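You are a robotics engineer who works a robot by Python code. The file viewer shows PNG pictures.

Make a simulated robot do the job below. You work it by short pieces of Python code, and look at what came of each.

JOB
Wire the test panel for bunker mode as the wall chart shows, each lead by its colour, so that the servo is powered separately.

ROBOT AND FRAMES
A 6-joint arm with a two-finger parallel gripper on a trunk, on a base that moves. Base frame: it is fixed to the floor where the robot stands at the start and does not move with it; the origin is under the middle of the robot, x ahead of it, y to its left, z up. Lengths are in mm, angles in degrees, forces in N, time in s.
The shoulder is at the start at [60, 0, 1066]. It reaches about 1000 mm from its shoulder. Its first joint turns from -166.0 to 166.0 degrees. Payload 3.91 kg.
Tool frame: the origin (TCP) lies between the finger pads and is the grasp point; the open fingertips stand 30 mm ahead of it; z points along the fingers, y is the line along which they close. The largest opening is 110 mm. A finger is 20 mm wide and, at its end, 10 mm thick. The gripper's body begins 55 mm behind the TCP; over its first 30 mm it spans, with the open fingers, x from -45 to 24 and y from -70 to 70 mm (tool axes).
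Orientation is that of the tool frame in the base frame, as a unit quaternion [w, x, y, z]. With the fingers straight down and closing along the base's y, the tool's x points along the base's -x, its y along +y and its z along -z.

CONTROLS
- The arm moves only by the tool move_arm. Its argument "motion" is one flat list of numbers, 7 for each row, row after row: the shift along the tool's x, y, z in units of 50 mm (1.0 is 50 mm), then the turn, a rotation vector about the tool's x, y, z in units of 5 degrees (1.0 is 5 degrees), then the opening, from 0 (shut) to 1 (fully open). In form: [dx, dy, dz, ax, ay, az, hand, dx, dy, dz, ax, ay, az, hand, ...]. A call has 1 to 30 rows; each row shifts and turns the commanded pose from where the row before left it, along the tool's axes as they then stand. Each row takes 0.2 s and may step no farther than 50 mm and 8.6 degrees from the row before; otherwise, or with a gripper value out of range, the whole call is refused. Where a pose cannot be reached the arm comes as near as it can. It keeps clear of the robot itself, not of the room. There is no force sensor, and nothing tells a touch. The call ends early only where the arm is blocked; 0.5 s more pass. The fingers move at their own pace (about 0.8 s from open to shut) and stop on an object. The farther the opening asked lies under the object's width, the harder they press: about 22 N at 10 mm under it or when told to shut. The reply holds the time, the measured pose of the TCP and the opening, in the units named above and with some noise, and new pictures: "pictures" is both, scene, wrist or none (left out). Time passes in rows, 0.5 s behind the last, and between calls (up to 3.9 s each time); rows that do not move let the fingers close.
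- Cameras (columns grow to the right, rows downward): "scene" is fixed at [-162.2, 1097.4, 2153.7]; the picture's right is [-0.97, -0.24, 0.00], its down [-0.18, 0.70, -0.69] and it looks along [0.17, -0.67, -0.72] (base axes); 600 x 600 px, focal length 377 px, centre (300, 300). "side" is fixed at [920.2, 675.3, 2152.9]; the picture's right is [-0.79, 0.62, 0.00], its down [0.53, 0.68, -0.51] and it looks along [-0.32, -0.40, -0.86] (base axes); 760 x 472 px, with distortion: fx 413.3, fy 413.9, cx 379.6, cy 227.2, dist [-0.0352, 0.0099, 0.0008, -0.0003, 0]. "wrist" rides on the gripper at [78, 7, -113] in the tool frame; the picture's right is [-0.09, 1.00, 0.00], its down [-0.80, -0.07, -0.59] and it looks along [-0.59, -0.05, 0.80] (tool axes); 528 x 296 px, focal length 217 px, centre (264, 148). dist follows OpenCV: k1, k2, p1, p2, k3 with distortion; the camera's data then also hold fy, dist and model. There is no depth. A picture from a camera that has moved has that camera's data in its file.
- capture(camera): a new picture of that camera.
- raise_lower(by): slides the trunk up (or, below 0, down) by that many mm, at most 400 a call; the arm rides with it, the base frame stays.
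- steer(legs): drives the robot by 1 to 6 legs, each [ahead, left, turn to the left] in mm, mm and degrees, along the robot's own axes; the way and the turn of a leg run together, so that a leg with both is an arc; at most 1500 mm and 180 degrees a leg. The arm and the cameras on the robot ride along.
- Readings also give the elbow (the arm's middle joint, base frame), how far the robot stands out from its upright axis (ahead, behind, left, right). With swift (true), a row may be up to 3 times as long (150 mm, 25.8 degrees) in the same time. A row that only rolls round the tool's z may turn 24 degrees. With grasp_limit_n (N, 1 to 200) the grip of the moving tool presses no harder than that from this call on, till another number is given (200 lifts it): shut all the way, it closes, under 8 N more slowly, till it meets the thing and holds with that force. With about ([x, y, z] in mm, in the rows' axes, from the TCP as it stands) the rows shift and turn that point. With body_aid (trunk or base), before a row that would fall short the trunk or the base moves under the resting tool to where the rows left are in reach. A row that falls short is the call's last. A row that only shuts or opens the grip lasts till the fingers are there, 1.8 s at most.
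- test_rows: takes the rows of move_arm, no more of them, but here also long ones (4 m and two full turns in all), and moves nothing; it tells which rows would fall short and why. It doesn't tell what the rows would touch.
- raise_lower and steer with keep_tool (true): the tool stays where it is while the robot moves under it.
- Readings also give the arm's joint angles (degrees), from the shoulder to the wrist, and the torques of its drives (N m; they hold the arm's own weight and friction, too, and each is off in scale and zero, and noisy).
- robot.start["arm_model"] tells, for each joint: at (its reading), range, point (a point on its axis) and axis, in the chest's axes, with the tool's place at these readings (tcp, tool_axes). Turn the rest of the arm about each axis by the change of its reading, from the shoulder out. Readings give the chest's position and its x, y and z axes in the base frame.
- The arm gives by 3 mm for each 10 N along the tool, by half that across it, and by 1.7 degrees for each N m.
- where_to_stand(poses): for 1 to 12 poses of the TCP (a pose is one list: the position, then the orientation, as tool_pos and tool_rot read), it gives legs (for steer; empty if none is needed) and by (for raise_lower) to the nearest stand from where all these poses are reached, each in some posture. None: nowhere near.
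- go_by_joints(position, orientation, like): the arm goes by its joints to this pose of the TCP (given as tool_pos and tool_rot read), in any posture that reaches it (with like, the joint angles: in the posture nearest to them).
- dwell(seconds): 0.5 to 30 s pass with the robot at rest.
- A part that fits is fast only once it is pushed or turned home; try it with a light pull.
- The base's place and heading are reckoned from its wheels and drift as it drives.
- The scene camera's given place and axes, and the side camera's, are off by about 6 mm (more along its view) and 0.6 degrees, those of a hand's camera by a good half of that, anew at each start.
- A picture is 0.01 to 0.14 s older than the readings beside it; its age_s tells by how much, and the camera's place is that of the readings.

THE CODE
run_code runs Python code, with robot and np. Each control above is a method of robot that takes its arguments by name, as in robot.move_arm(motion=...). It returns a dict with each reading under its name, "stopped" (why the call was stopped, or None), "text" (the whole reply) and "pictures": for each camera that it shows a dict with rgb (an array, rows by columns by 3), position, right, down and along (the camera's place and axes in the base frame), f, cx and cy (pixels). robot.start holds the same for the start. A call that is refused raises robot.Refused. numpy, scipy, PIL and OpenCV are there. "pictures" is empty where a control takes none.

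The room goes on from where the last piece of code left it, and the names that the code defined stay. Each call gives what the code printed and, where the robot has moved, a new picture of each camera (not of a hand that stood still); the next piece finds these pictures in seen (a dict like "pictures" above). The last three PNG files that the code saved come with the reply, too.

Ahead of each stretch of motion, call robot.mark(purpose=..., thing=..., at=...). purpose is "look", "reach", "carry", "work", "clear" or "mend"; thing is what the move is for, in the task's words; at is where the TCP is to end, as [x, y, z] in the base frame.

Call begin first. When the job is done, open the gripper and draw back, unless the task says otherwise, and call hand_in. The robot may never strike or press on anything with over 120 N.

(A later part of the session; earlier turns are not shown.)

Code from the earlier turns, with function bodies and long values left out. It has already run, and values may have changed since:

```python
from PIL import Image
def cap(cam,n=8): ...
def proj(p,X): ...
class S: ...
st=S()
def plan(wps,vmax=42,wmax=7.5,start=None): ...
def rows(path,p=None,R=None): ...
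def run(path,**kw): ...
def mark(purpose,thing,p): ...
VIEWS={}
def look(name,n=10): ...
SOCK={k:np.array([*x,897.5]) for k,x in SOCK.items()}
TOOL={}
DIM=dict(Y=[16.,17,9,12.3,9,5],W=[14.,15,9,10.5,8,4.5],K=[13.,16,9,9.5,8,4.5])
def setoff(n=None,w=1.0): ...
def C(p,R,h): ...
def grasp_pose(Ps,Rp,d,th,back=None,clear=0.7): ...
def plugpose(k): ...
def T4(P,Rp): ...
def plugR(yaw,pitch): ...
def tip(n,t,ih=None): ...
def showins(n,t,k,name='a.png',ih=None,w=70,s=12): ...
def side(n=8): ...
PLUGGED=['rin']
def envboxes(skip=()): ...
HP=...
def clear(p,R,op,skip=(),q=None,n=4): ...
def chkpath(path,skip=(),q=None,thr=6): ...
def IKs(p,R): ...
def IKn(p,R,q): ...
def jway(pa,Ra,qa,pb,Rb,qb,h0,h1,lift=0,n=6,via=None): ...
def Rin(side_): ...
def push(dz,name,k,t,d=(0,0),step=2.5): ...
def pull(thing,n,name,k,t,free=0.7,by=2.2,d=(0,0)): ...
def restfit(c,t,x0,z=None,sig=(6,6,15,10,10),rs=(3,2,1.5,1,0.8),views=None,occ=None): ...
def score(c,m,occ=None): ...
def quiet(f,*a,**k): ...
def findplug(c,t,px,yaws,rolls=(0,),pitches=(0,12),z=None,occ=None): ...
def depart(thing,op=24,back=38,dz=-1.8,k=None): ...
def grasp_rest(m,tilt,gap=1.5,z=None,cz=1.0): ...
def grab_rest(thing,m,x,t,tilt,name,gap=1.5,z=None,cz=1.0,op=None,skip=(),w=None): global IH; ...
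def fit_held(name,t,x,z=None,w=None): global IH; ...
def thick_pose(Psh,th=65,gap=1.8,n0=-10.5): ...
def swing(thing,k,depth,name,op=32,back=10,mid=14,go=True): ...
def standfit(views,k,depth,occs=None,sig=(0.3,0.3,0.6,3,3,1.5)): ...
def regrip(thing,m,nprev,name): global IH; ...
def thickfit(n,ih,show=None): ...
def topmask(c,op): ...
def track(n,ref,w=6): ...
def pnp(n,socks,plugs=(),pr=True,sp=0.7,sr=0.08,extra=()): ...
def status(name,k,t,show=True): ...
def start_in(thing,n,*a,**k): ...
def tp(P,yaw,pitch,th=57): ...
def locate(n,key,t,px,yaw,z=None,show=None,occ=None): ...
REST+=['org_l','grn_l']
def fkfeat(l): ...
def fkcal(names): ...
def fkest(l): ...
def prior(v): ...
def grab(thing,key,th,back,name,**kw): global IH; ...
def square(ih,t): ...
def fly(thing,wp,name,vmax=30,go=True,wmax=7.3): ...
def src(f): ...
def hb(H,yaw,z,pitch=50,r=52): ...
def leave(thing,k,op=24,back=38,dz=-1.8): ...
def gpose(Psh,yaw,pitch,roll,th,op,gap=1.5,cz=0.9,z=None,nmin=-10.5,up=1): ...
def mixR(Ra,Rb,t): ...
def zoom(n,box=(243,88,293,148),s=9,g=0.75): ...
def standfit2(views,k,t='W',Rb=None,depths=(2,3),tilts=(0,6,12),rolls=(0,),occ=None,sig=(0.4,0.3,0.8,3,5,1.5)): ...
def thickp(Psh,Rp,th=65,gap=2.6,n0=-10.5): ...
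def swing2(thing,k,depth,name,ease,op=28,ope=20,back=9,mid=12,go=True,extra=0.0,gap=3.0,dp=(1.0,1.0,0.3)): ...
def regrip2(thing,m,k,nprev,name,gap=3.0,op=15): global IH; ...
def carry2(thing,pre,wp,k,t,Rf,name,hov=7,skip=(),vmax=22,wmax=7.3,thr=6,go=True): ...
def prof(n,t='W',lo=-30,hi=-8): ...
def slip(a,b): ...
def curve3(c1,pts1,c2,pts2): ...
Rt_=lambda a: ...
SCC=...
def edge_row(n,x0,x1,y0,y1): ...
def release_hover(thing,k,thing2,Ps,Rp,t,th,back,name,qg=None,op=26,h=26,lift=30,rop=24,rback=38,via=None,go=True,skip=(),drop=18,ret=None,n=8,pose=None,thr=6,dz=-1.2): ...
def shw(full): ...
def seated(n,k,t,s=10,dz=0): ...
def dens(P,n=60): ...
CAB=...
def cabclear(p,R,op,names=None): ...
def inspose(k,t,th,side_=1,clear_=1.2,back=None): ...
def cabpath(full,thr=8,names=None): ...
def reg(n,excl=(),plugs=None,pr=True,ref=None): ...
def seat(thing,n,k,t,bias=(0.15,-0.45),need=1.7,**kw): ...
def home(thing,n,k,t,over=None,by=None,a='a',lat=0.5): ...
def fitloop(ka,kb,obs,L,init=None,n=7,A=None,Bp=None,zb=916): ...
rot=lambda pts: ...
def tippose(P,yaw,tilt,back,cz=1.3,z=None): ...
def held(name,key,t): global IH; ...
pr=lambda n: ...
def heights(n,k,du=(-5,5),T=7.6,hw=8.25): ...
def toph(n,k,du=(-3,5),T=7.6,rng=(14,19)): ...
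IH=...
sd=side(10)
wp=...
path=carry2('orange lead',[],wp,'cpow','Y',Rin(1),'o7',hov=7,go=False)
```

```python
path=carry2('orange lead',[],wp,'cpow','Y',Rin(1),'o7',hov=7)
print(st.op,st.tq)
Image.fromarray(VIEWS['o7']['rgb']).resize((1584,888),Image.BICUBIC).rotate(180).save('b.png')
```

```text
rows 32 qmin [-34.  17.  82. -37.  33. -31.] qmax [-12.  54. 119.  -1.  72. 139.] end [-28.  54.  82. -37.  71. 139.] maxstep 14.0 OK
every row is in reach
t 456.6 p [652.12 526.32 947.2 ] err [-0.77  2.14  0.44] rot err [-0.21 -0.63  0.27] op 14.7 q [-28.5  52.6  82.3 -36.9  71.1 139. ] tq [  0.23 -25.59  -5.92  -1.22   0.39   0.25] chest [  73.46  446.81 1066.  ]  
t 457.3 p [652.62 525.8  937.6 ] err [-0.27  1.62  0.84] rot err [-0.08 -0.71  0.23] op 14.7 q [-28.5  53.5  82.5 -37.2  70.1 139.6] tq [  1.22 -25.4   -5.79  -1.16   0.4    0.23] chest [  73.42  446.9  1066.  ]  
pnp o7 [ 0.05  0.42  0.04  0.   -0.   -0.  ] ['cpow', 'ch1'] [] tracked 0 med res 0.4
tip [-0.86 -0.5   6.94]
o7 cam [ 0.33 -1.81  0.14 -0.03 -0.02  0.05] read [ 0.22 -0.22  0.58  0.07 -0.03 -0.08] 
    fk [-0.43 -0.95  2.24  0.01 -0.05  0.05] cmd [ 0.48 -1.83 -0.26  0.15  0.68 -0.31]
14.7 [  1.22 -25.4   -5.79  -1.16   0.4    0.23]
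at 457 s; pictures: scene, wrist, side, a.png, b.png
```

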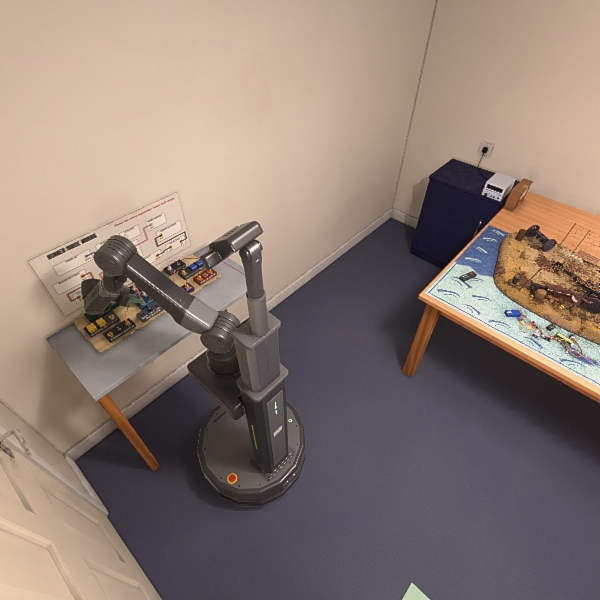

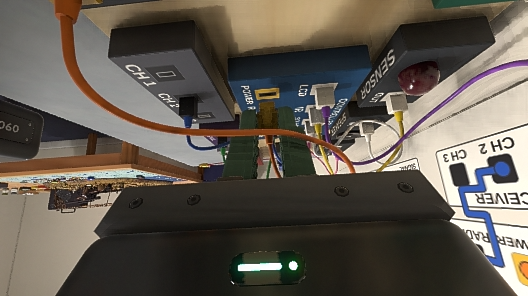

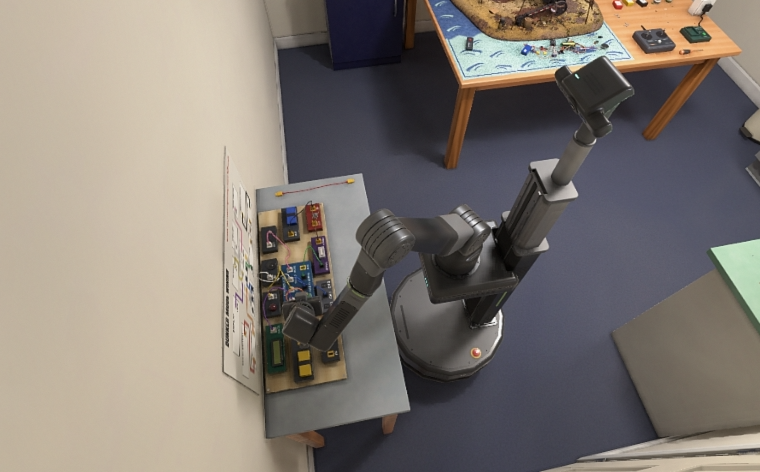

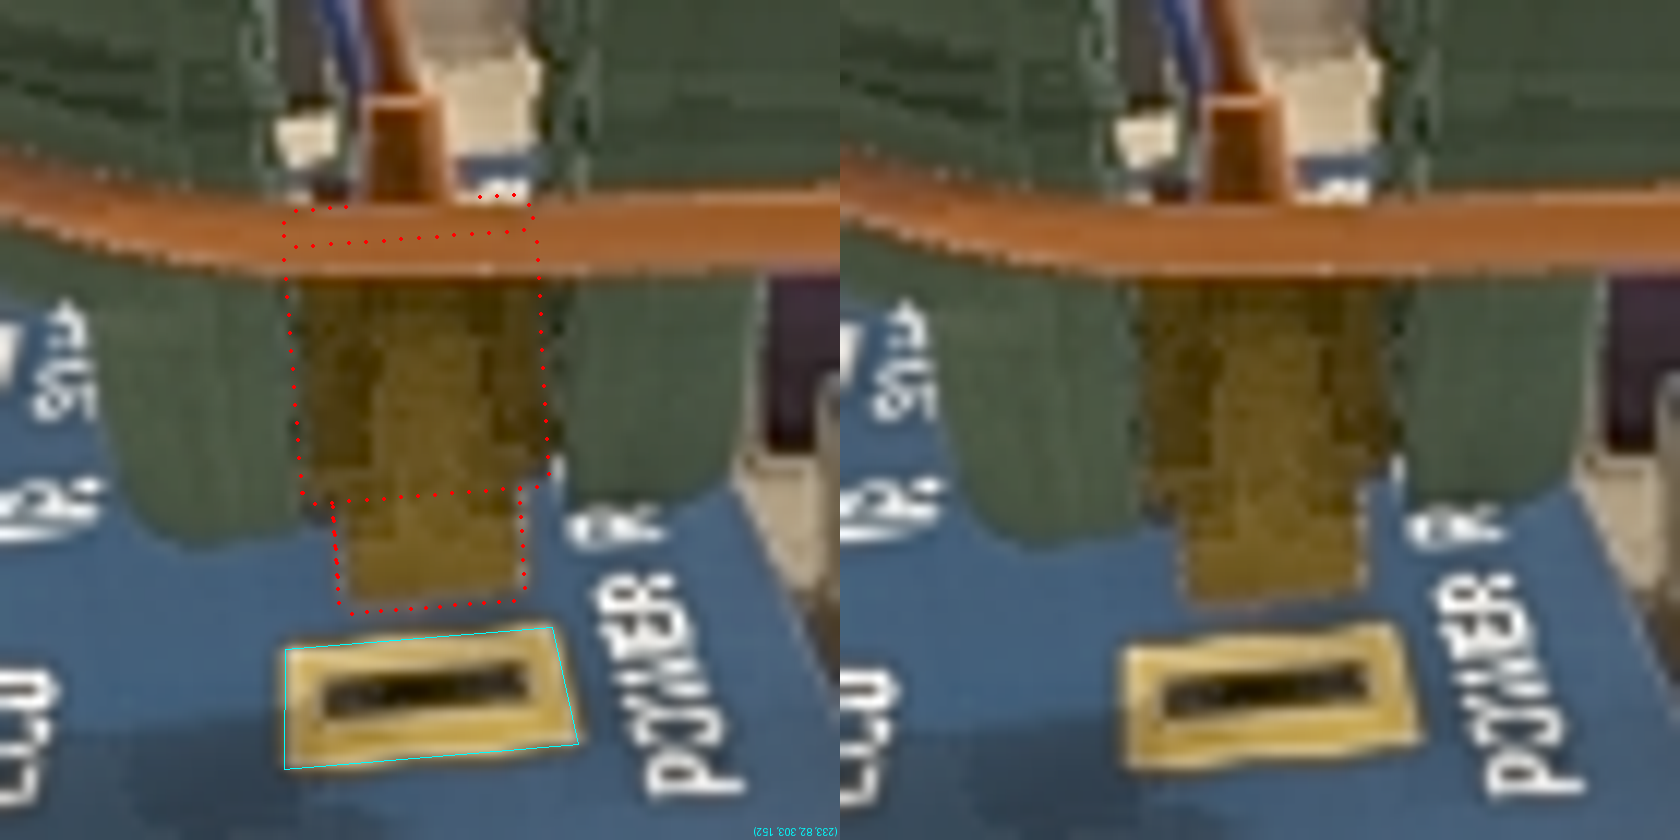

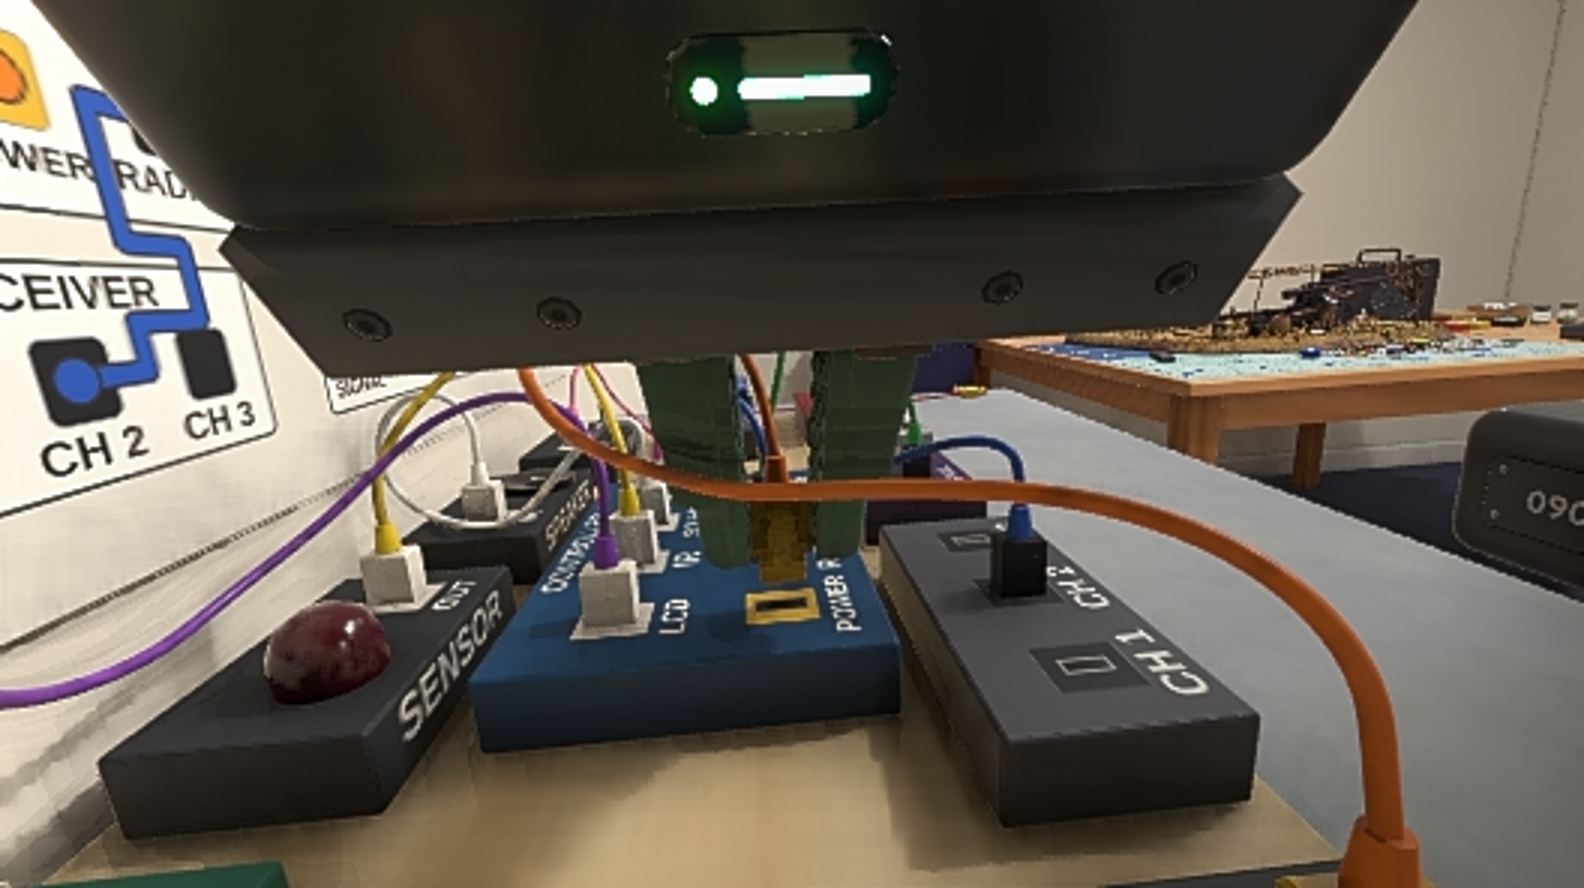

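```python
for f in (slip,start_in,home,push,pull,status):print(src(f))
print(slip('o6','o7'))
```

```text
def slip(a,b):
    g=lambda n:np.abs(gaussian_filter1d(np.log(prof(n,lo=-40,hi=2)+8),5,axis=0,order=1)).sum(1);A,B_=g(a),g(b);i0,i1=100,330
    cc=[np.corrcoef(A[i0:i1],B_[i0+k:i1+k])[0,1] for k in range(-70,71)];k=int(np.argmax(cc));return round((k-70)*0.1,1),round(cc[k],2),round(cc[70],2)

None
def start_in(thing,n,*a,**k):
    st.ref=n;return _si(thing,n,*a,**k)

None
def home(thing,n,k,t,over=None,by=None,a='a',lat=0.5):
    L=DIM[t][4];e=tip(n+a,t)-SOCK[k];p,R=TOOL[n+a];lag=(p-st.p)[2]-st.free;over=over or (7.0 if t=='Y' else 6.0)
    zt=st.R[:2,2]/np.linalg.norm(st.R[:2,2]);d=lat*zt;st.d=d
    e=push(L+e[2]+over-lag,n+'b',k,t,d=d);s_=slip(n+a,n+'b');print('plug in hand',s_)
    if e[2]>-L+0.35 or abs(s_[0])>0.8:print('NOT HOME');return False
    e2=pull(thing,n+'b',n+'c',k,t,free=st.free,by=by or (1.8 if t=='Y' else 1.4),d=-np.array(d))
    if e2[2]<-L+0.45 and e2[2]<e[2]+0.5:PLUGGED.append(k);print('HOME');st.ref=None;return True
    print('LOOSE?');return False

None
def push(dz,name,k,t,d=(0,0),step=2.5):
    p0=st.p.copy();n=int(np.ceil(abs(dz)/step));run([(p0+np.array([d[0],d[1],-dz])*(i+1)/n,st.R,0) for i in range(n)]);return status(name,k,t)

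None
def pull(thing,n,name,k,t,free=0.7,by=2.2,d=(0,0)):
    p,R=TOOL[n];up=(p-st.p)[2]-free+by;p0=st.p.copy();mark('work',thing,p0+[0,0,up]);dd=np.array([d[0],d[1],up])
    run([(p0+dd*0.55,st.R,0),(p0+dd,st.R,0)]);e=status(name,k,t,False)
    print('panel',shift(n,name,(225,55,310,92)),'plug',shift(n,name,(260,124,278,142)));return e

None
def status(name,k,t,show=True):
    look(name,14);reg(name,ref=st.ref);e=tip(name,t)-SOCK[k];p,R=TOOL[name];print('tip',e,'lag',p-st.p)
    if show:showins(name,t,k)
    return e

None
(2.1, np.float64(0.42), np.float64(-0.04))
at 457 s; pictures: none, as the robot has not moved
```

```python
p,R=TOOL['o7'];st.free=(p-st.p)[2]
e=start_in('orange lead','o7','cpow','Y','o7a',(-0.2,-0.4),depth=3.8);print(slip('o7','o7a'))
```

```text
t 458.6 p [653.   525.09 929.1 ] err [-0.55  0.81  3.08] rot err [-0.32 -0.82  0.33] op 14.7 q [-28.5  54.5  82.5 -37.6  69.3 140.4] tq [  1.47 -23.88  -4.47  -0.49   0.13   0.27] chest [  73.19  446.89 1066.1 ]  
pnp o7a [ 0.12 -0.12 -0.02 -0.   -0.    0.  ] ['ch1'] [] tracked 6 med res 0.1
tip [ 0.27 -0.67 -2.16] lag [-0.14  1.64  1.84]
(2.8, np.float64(0.42), np.float64(0.27))
at 459 s; pictures: scene, wrist, side, a.png
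```

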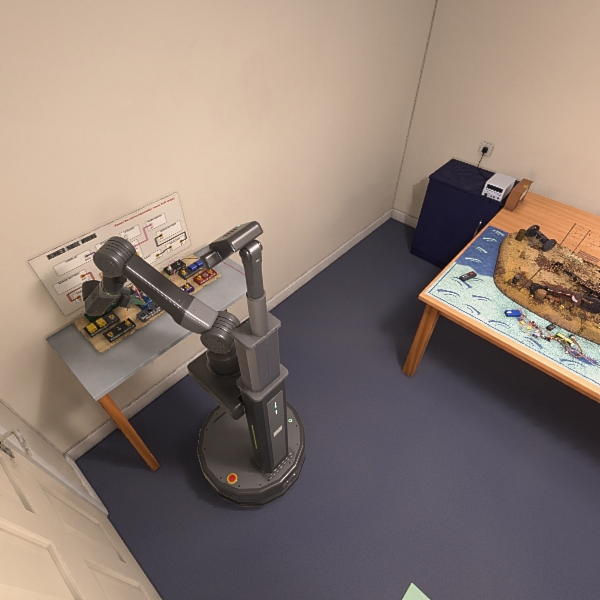

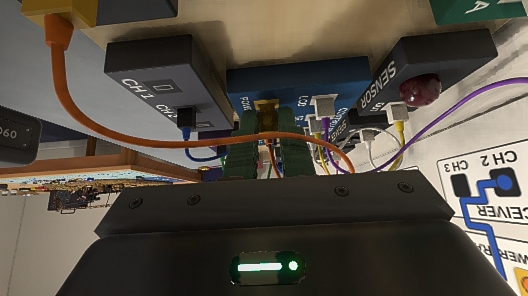

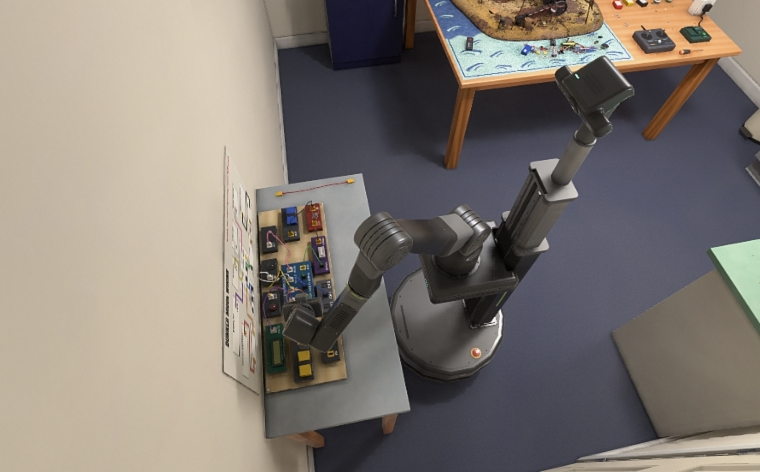

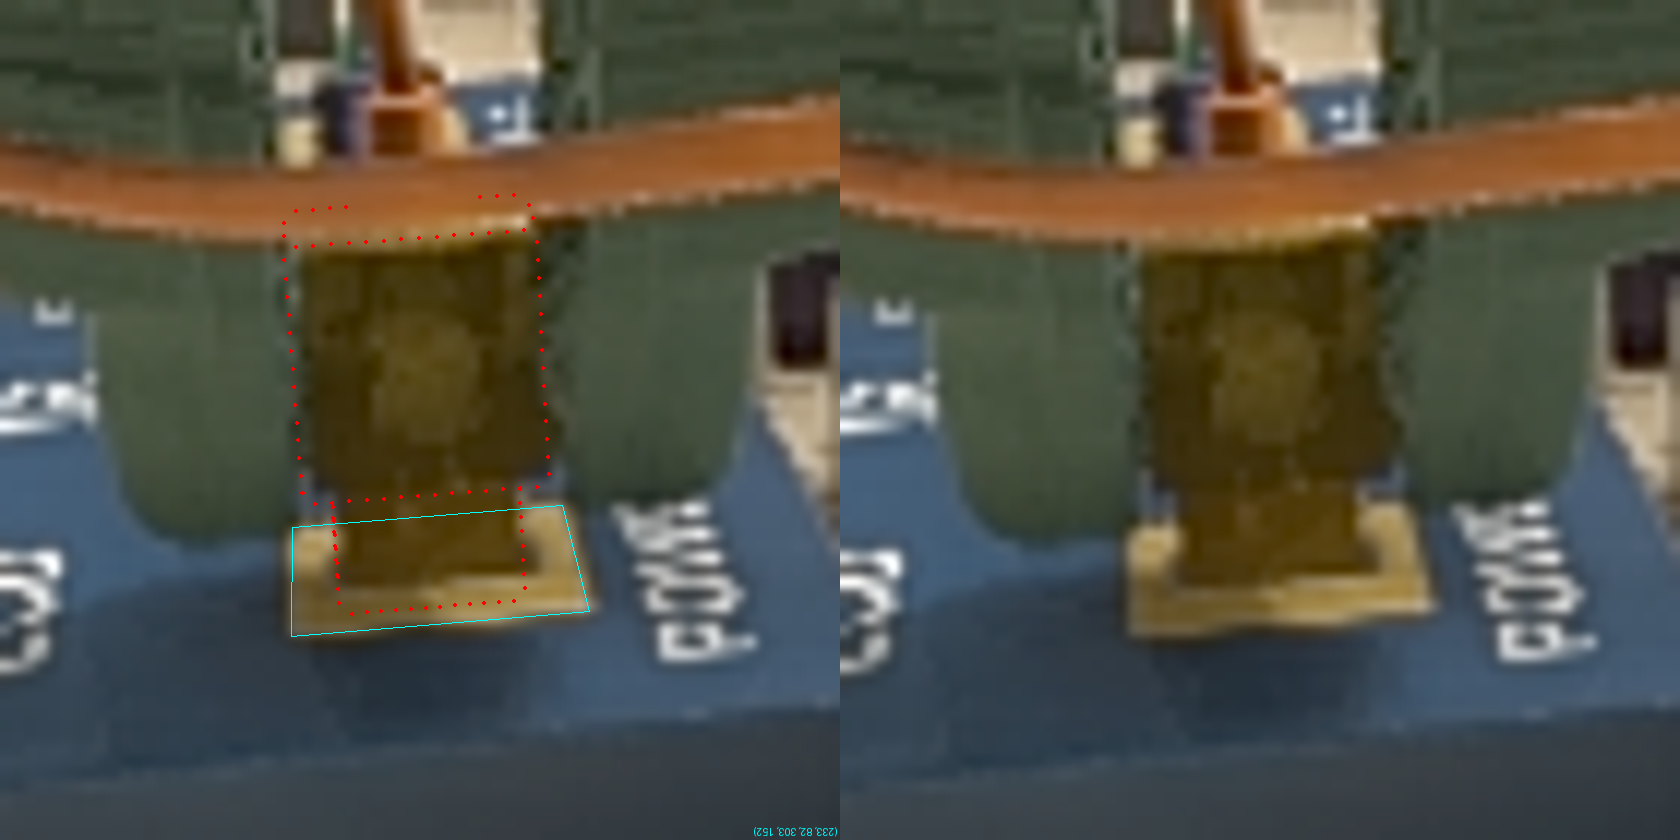

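```python
n='o7';k='cpow';t='Y';L=DIM[t][4];e=tip(n+'a',t)-SOCK[k];p,R=TOOL[n+'a'];lag=(p-st.p)[2]-st.free;print(st.free,lag)
zt=st.R[:2,2]/np.linalg.norm(st.R[:2,2]);d=0.5*zt;st.d=d
e=push(L+e[2]+7.3-lag,n+'b',k,t,d=d)
```

```text
0.25544281299528393 1.5879535422146773
t 459.7 p [652.96 524.51 921.6 ] err [-0.57  0.72  7.77] rot err [-0.72 -0.7   0.42] op 14.7 q [-28.5  55.6  82.2 -37.9  69.2 140.9] tq [  0.17 -16.61  -2.49   1.19  -1.43   0.17] chest [  72.63  446.25 1067.4 ]  
pnp o7b [-0.37  0.37 -0.01  0.    0.   -0.  ] ['ch1'] [] tracked 6 med res 0.05
tip [ 0.25 -0.72 -9.36] lag [0.02 2.39 6.64]
at 460 s; pictures: scene, wrist, side, a.png
```

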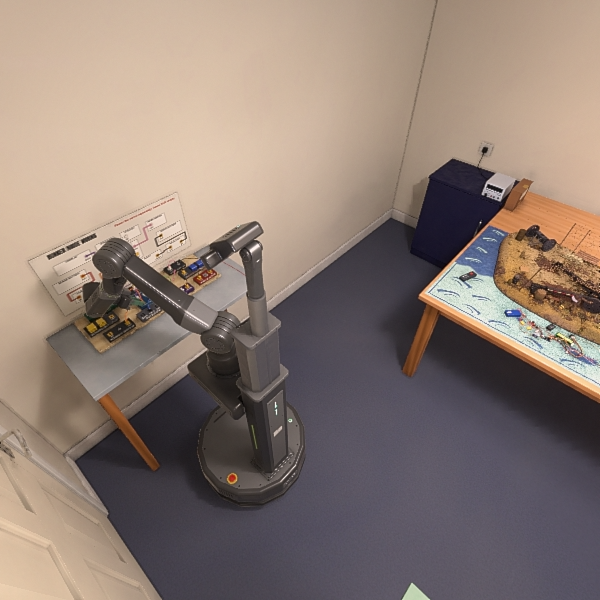

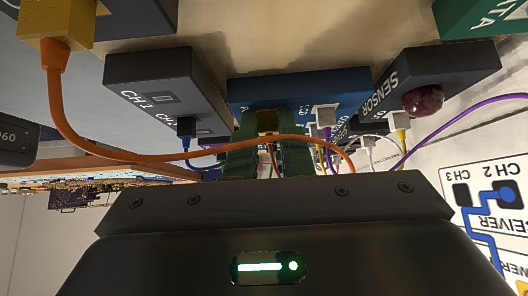

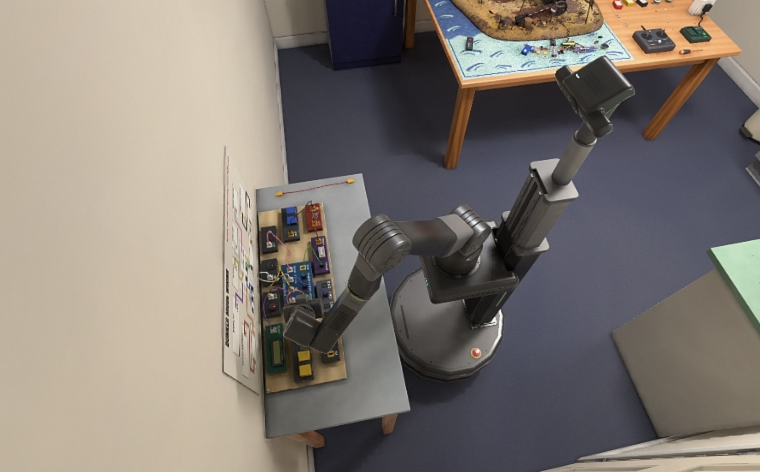

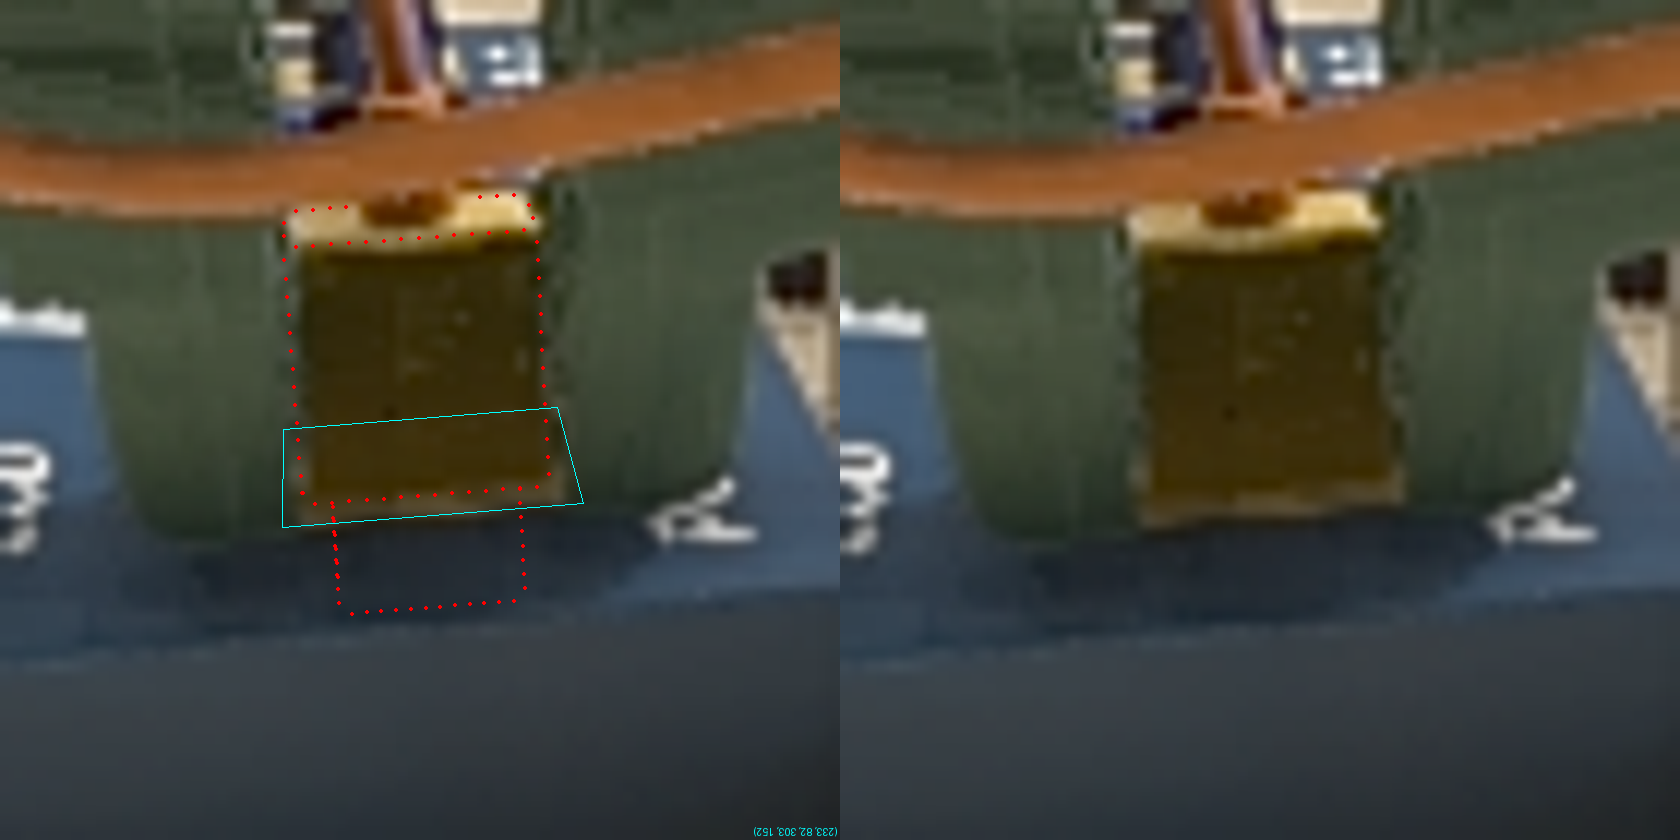

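```python
e2=pull('orange lead','o7b','o7c','cpow','Y',free=st.free,by=1.8,d=-np.array(st.d));showins('o7c','Y','cpow')
```

```text
t 460.3 p [653.29 524.11 921.9 ] err [-0.26 -0.17 -0.12] rot err [-0.02 -0.32  0.26] op 14.7 q [-28.3  55.2  82.2 -37.2  69.  140.1] tq [  0.84 -27.3   -6.27  -1.39   0.63   0.19] chest [  73.59  446.99 1066.5 ]  
pnp o7c [ 0.11  0.48 -0.47 -0.   -0.01  0.  ] ['ch1'] [] tracked 5 med res 0.13
tip [ 0.26 -0.57 -9.54] lag [ 0.27  1.56 -1.42]
panel (array([ 0.12, -0.12]), 1.0) plug (array([ 0.12, -0.12]), 0.97)
at 460 s; pictures: scene, wrist, side, a.png
```

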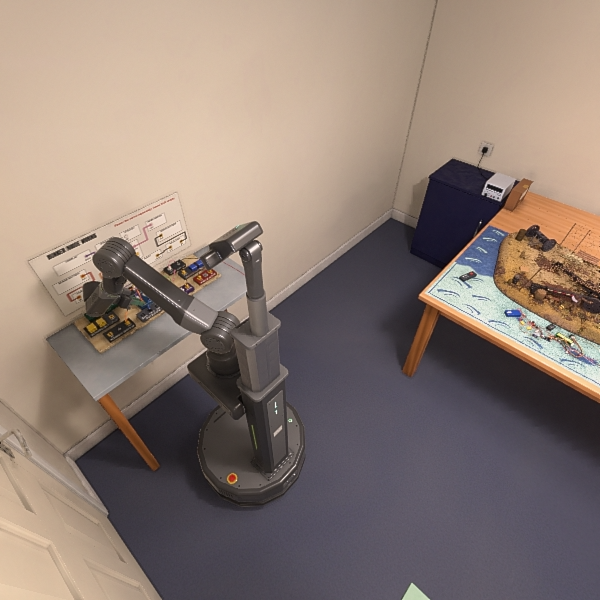

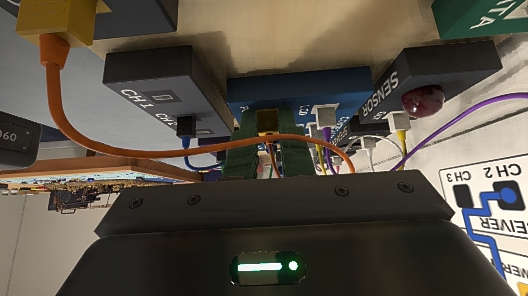

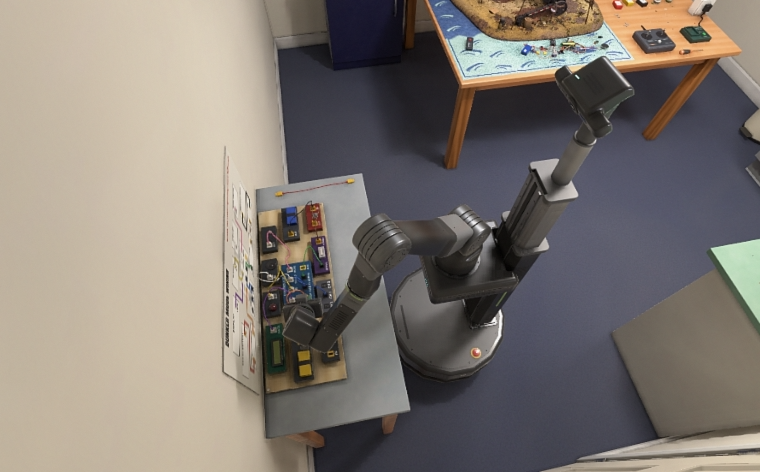

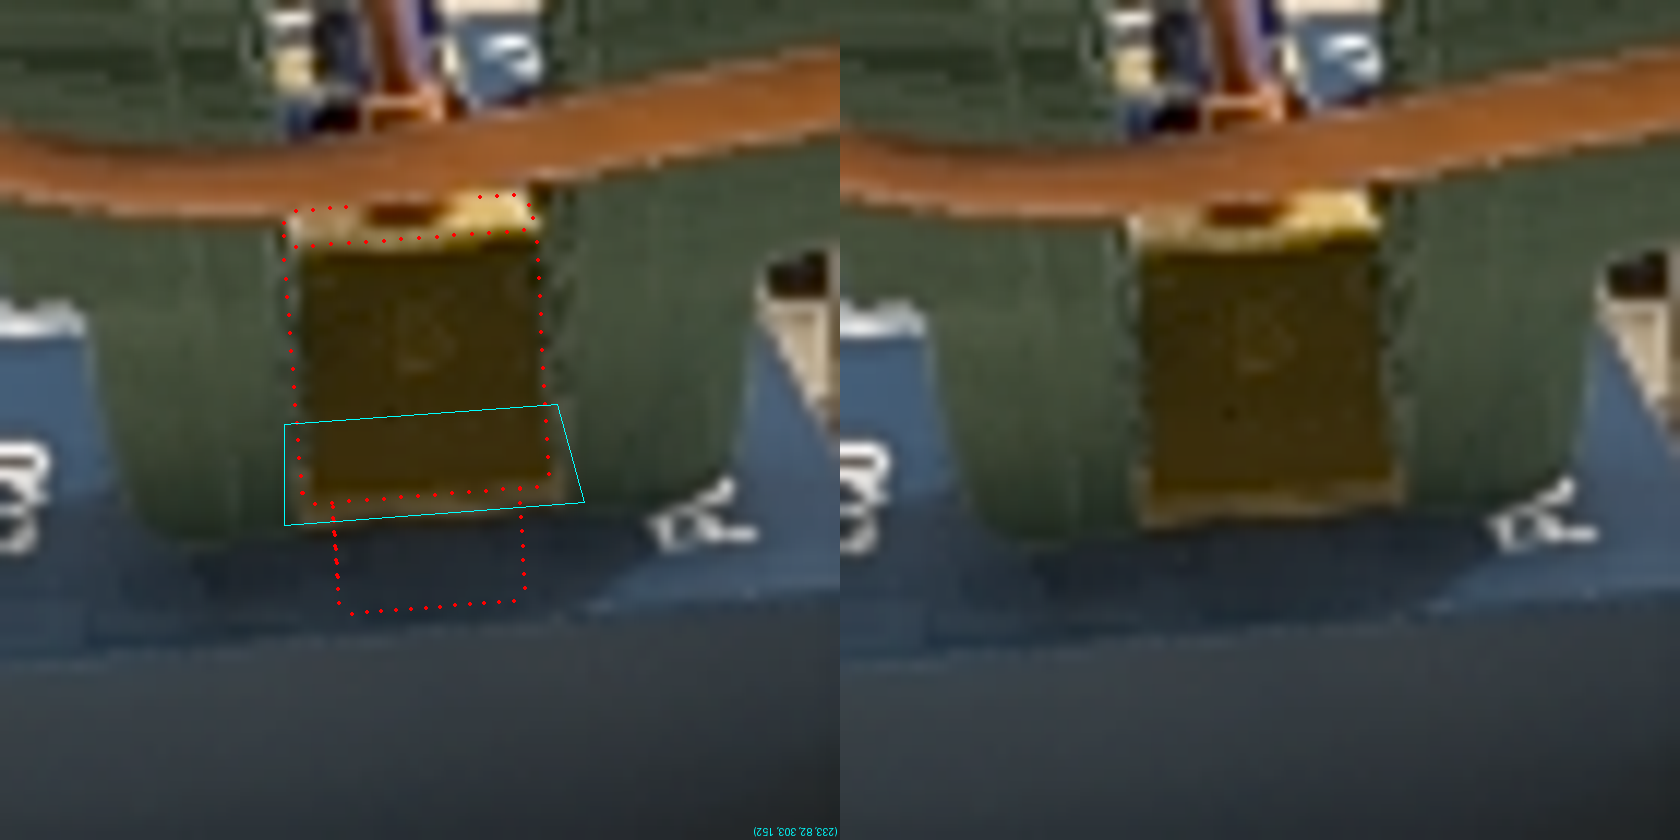

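```python
PLUGGED.append('cpow');st.ref=None
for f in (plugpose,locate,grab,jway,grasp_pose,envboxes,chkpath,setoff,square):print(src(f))
print(REST,plugpose('red_n'),plugpose('red_f'))
print({h:(P.min(0),P.max(0)) for h,P in HP.items()})
```

```text
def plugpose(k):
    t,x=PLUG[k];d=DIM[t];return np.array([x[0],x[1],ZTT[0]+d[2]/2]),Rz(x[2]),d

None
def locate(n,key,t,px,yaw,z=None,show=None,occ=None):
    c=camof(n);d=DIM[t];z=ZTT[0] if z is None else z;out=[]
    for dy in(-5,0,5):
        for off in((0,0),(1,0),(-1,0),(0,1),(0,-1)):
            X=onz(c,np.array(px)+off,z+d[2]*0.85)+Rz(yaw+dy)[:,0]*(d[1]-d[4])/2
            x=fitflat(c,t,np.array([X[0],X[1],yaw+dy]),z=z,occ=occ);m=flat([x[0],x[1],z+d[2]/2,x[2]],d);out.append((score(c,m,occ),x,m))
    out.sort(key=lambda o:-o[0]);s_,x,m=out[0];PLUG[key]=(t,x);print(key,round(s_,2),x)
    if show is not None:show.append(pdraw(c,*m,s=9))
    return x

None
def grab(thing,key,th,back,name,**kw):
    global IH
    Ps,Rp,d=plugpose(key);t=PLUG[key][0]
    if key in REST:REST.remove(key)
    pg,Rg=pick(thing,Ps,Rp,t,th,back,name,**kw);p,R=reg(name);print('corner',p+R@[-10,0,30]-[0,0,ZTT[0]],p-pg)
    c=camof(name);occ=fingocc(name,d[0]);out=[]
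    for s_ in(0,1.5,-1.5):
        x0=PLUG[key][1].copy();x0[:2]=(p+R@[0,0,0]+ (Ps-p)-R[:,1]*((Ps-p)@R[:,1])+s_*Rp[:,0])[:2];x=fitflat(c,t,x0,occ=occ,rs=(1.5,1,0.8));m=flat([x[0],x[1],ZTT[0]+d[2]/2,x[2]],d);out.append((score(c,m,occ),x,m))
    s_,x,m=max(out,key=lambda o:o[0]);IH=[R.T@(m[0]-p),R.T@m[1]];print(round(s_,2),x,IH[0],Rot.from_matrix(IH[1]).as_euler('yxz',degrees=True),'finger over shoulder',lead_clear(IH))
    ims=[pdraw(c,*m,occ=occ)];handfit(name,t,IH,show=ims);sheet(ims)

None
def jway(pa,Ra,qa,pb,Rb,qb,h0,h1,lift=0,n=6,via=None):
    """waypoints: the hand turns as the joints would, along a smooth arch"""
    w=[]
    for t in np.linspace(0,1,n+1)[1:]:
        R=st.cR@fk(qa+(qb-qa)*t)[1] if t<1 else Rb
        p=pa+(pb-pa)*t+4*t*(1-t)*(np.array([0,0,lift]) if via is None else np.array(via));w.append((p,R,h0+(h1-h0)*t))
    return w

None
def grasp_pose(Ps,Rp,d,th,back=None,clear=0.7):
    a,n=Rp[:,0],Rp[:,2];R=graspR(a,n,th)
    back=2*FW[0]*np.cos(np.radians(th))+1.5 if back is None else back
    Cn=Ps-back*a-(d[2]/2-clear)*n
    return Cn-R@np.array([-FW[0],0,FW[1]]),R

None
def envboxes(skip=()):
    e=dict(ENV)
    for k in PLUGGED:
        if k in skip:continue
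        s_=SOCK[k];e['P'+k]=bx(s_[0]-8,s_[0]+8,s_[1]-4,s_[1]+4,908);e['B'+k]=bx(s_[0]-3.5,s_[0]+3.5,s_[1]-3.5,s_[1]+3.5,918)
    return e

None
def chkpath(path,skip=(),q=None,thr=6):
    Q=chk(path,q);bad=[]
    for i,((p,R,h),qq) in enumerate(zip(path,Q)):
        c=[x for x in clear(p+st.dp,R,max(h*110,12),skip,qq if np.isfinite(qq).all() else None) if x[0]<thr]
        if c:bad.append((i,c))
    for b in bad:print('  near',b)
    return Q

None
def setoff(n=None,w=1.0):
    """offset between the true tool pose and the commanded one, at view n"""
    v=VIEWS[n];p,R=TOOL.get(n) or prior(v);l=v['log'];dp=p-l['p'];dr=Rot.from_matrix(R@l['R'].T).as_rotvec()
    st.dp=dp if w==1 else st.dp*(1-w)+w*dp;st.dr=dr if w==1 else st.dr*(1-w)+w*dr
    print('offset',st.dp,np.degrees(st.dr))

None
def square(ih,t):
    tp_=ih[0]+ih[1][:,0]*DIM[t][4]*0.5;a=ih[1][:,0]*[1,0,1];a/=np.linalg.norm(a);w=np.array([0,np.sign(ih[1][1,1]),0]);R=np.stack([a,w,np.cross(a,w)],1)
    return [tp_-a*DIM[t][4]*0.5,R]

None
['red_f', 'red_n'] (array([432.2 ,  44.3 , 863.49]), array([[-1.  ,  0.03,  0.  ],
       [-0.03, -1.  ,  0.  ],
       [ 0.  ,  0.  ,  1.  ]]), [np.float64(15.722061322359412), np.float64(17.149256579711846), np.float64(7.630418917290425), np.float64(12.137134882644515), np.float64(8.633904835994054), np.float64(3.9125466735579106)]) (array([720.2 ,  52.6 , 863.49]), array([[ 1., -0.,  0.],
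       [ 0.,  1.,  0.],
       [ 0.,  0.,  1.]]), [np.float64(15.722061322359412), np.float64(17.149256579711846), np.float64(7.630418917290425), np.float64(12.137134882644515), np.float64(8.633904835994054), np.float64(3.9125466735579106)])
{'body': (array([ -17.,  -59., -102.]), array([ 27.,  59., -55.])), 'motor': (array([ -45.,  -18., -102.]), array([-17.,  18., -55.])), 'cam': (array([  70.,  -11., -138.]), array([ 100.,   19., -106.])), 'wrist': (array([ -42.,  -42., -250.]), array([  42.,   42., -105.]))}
at 460 s; pictures: none, as the robot has not moved
```

```python
Ps,Rp,d=plugpose('red_n')
CAB.pop('orange')
for th in (50,55):
    back=20*np.cos(np.radians(th))+1
    full=release_hover('orange lead','cpow','red lead',Ps,Rp,'Y',th,back,'r1',rback=66,via=[-45,0,115],go=False,qg=[-60,50,90,-30,70,30])
    print(len(full));cabpath(full[4:],thr=20)
shw(full)
```

```text
postures [array([ 33.,  65.,  66., -27.,  93., -26.]), array([ 43.,  64.,  58., 146., -98., 142.])] grasp clearance [(0.8, 'fing', 'table'), (28.6, 'motor', 'table'), (50.0, 'body', 'table'), (60.9, 'body', 'reg')]
rows 22 qmin [-32.  35.  66. -37.  69. -26.] qmax [ 33.  65.  92. -27.  95. 140.] end [ 33.  65.  66. -27.  93. -26.] maxstep 11.0 OK
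  near (0, [(1.2, 'fing', 'ctl')])
  near (1, [(1.1, 'fing', 'ctl')])
22
postures [array([ 32.,  67.,  64., -28.,  98., -26.]), array([  42.,   66.,   55.,  144., -102.,  142.])] grasp clearance [(0.8, 'fing', 'table'), (20.9, 'motor', 'table'), (43.8, 'body', 'table'), (43.9, 'arm', 'panel')]
rows 23 qmin [-32.  36.  64. -37.  69. -26.] qmax [ 32.  67.  92. -28.  99. 140.] end [ 32.  67.  64. -28.  98. -26.] maxstep 10.0 OK
  near (0, [(1.2, 'fing', 'ctl')])
  near (1, [(1.1, 'fing', 'ctl')])
23
[654. 524. 921.] [-0.02 -0.64 -0.77] [ 0.01  0.77 -0.64] 0
[654. 524. 921.] [-0.02 -0.64 -0.77] [ 0.01  0.77 -0.64] 24
[654. 543. 944.] [-0.02 -0.64 -0.77] [ 0.01  0.77 -0.64] 24
[655. 567. 971.] [-0.02 -0.64 -0.77] [ 0.01  0.77 -0.64] 24
[642. 548. 986.] [-0.06 -0.64 -0.76] [-0.06  0.77 -0.64] 24
[ 621.  517. 1007.] [-0.12 -0.64 -0.75] [-0.18  0.76 -0.62] 24
[ 601.  485. 1025.] [-0.18 -0.64 -0.75] [-0.29  0.76 -0.58] 24
[ 583.  454. 1040.] [-0.25 -0.63 -0.74] [-0.4   0.76 -0.52] 24
[ 566.  423. 1051.] [-0.31 -0.61 -0.73] [-0.49  0.76 -0.43] 25
[ 551.  392. 1060.] [-0.37 -0.59 -0.72] [-0.57  0.76 -0.33] 25
[ 537.  362. 1064.] [-0.43 -0.57 -0.7 ] [-0.63  0.75 -0.22] 25
[ 524.  332. 1065.] [-0.48 -0.53 -0.69] [-0.67  0.73 -0.09] 25
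[ 513.  301. 1065.] [-0.54 -0.5  -0.68] [-0.7   0.71  0.04] 25
[ 502.  271. 1061.] [-0.59 -0.45 -0.67] [-0.72  0.68  0.17] 25
[ 493.  242. 1054.] [-0.63 -0.41 -0.66] [-0.72  0.63  0.3 ] 25
[ 486.  212. 1044.] [-0.67 -0.36 -0.65] [-0.71  0.57  0.42] 25
[ 479.  183. 1031.] [-0.71 -0.31 -0.63] [-0.69  0.5   0.53] 25
[ 474.  154. 1015.] [-0.74 -0.25 -0.62] [-0.66  0.41  0.62] 26
[469. 125. 997.] [-0.77 -0.19 -0.61] [-0.64  0.31  0.7 ] 26
[466.  95. 976.] [-0.79 -0.14 -0.6 ] [-0.61  0.21  0.77] 26
[464.  59. 954.] [-0.81 -0.07 -0.58] [-0.59  0.09  0.8 ] 26
[463.  43. 930.] [-0.82 -0.02 -0.57] [-0.57 -0.01  0.82] 26
[463.  43. 911.] [-0.82 -0.02 -0.57] [-0.57 -0.01  0.82] 26
at 460 s; pictures: none, as the robot has not moved
```

```python
th=50;back=20*np.cos(np.radians(th))+1
full=release_hover('orange lead','cpow','red lead',Ps,Rp,'Y',th,back,'r1',rback=66,via=[-45,0,115],go=False,qg=[-60,50,90,-30,70,30])
mark('clear','orange lead',full[3][0]);run(full[:4]);look('r1r',12);EXTRA=[];reg('r1r')
Image.fromarray(VIEWS['r1r']['rgb']).resize((1584,888),Image.BICUBIC).rotate(180).save('b.png')
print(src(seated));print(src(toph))
```

```text
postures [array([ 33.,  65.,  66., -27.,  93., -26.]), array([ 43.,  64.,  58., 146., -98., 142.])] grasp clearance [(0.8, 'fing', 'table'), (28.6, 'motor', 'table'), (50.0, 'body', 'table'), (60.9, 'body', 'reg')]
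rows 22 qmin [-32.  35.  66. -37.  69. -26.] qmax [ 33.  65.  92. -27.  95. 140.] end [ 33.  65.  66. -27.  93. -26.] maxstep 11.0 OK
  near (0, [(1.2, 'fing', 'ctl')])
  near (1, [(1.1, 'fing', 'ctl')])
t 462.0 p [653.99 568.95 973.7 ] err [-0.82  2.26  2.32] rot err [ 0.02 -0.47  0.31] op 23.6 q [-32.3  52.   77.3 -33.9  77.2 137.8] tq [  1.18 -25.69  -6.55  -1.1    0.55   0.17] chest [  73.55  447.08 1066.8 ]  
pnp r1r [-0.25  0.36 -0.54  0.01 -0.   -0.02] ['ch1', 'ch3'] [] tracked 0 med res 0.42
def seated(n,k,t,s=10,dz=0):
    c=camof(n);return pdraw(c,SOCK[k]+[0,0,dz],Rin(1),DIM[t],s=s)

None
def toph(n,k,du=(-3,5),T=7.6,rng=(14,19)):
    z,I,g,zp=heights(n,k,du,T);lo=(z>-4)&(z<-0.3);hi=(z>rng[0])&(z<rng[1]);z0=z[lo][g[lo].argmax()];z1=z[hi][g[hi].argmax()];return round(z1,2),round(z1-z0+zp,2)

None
at 462 s; pictures: scene, wrist, side, b.png
```

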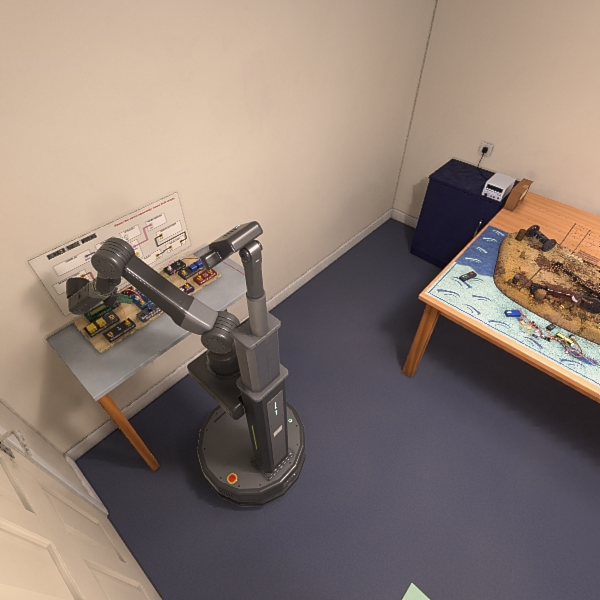

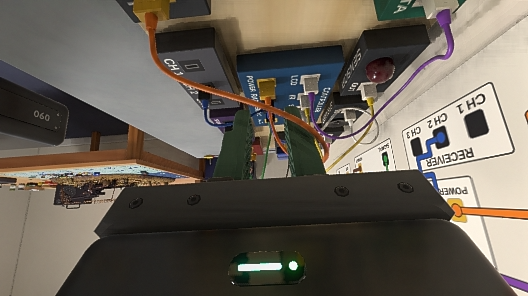

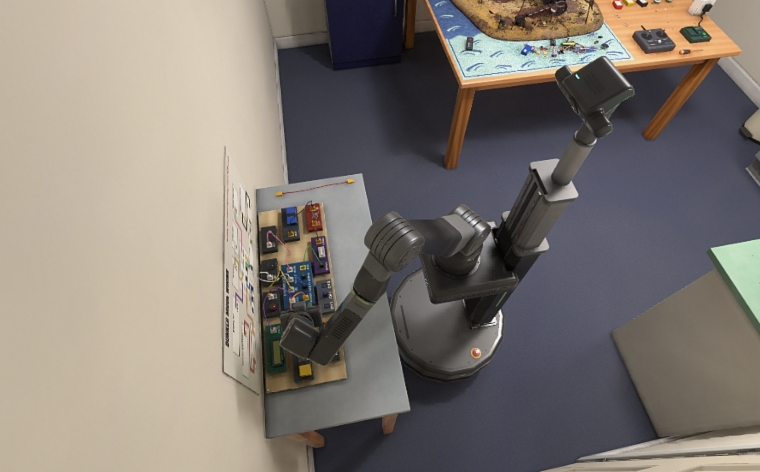

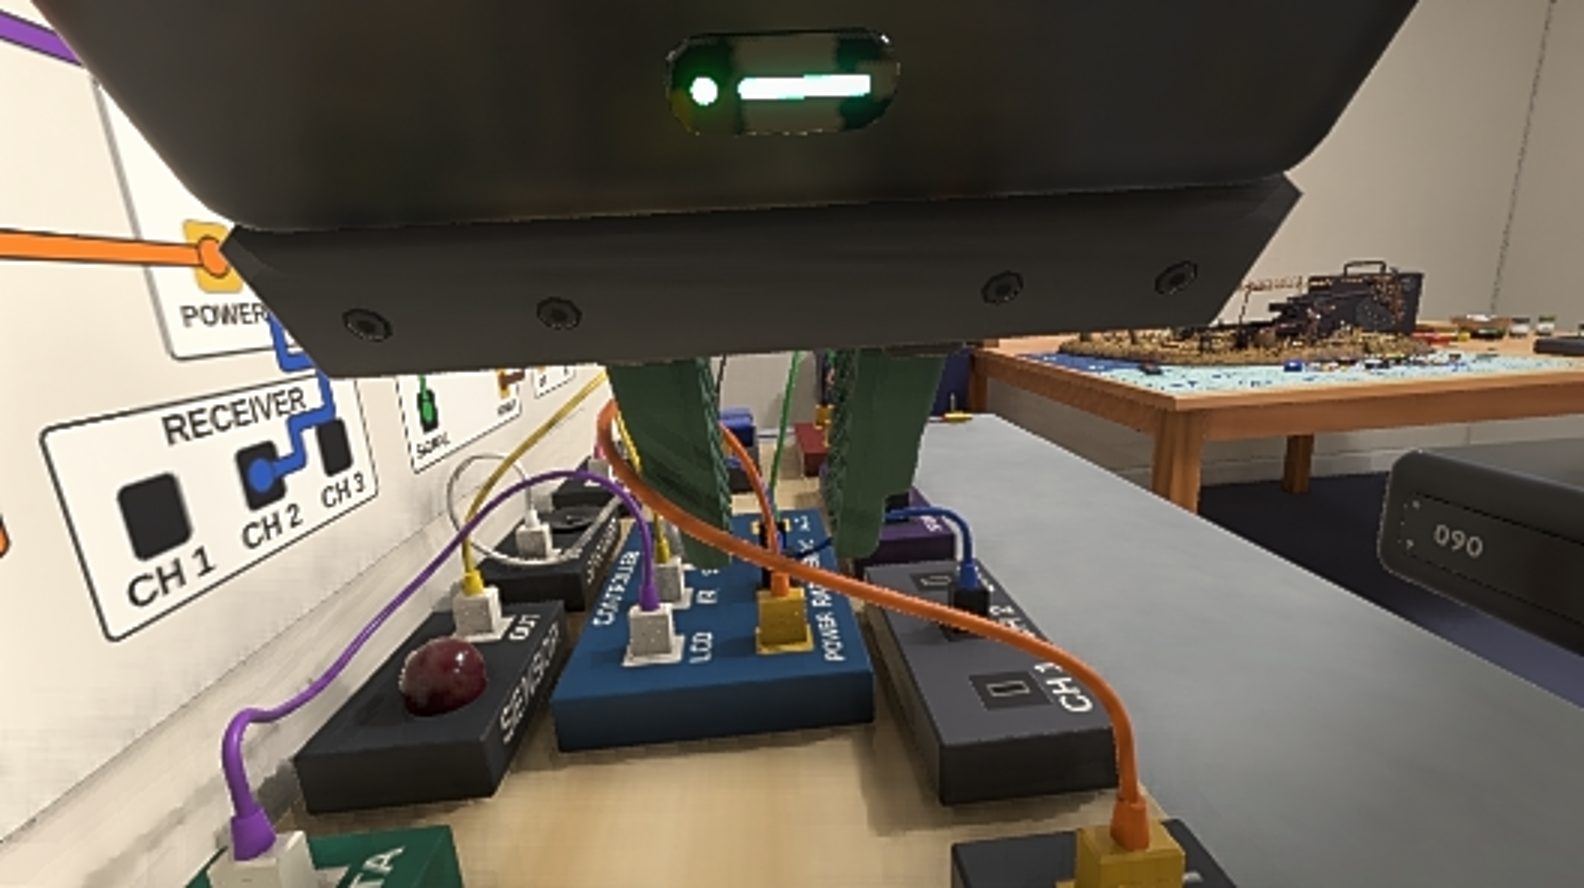

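```python
print(toph('r1r','cpow'))
pg,Rg=grasp_pose(Ps,Rp,DIM['Y'],th,back=back);cb=C(pg+[0,0,26],Rg,26);qb=min(IKs(cb[0],cb[1]),key=lambda q:np.abs(q-np.array([33,65,66,-27,93,-26])).sum())
a1=(st.p+[0,10,22],st.R,24/110);a2=(st.p+[-6,10,52],st.R,24/110)
w=jway(a2[0],a2[1],IKn(a2[0],a2[1],st.q),cb[0]+[0,0,18],cb[1],qb,24/110,26/110,0,8,[-45,0,90])
path=[a1]+plan([a2]+w+[cb],wmax=7.6,start=a1);chkpath(path);cabpath(path,thr=22);shw(path);print(robot.test_rows(motion=rows(path))['text'])
```

```text
(np.float64(15.9), np.float64(16.24))
rows 21 qmin [-33.  34.  66. -33.  80. -27.] qmax [ 33.  65.  93. -27.  95. 136.] end [ 33.  65.  66. -27.  93. -26.] maxstep 10.0 OK
[655. 577. 993.] [-0.02 -0.64 -0.77] [ 0.01  0.77 -0.64] 24
[ 650.  577. 1020.] [-0.02 -0.64 -0.77] [ 0.01  0.77 -0.64] 24
[ 634.  559. 1038.] [-0.07 -0.64 -0.77] [-0.09  0.77 -0.63] 24
[ 611.  520. 1049.] [-0.13 -0.64 -0.76] [-0.2   0.77 -0.61] 24
[ 593.  488. 1058.] [-0.19 -0.63 -0.75] [-0.31  0.77 -0.56] 24
[ 576.  457. 1066.] [-0.25 -0.62 -0.75] [-0.41  0.77 -0.5 ] 24
[ 560.  426. 1070.] [-0.31 -0.6  -0.74] [-0.5   0.77 -0.41] 25
[ 545.  396. 1072.] [-0.36 -0.57 -0.74] [-0.57  0.76 -0.31] 25
[ 532.  365. 1073.] [-0.42 -0.55 -0.73] [-0.63  0.75 -0.2 ] 25
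[ 520.  335. 1070.] [-0.47 -0.51 -0.72] [-0.68  0.73 -0.08] 25
[ 509.  304. 1066.] [-0.51 -0.48 -0.71] [-0.71  0.7   0.04] 25
[ 499.  274. 1060.] [-0.56 -0.43 -0.71] [-0.73  0.67  0.16] 25
[ 490.  244. 1050.] [-0.6  -0.39 -0.7 ] [-0.73  0.62  0.28] 25
[ 483.  215. 1039.] [-0.64 -0.34 -0.69] [-0.73  0.56  0.4 ] 25
[ 477.  185. 1026.] [-0.67 -0.29 -0.68] [-0.72  0.48  0.5 ] 25
[ 472.  156. 1010.] [-0.7  -0.24 -0.67] [-0.71  0.4   0.59] 26
[467. 126. 993.] [-0.72 -0.18 -0.67] [-0.69  0.3   0.66] 26
[465.  95. 974.] [-0.74 -0.13 -0.66] [-0.67  0.19  0.72] 26
[463.  58. 954.] [-0.76 -0.07 -0.65] [-0.65  0.08  0.75] 26
[462.  43. 931.] [-0.77 -0.02 -0.64] [-0.64 -0.01  0.77] 26
[462.  43. 913.] [-0.77 -0.02 -0.64] [-0.64 -0.02  0.77] 26
every row is in reach
at 462 s; pictures: scene, wrist, side
```

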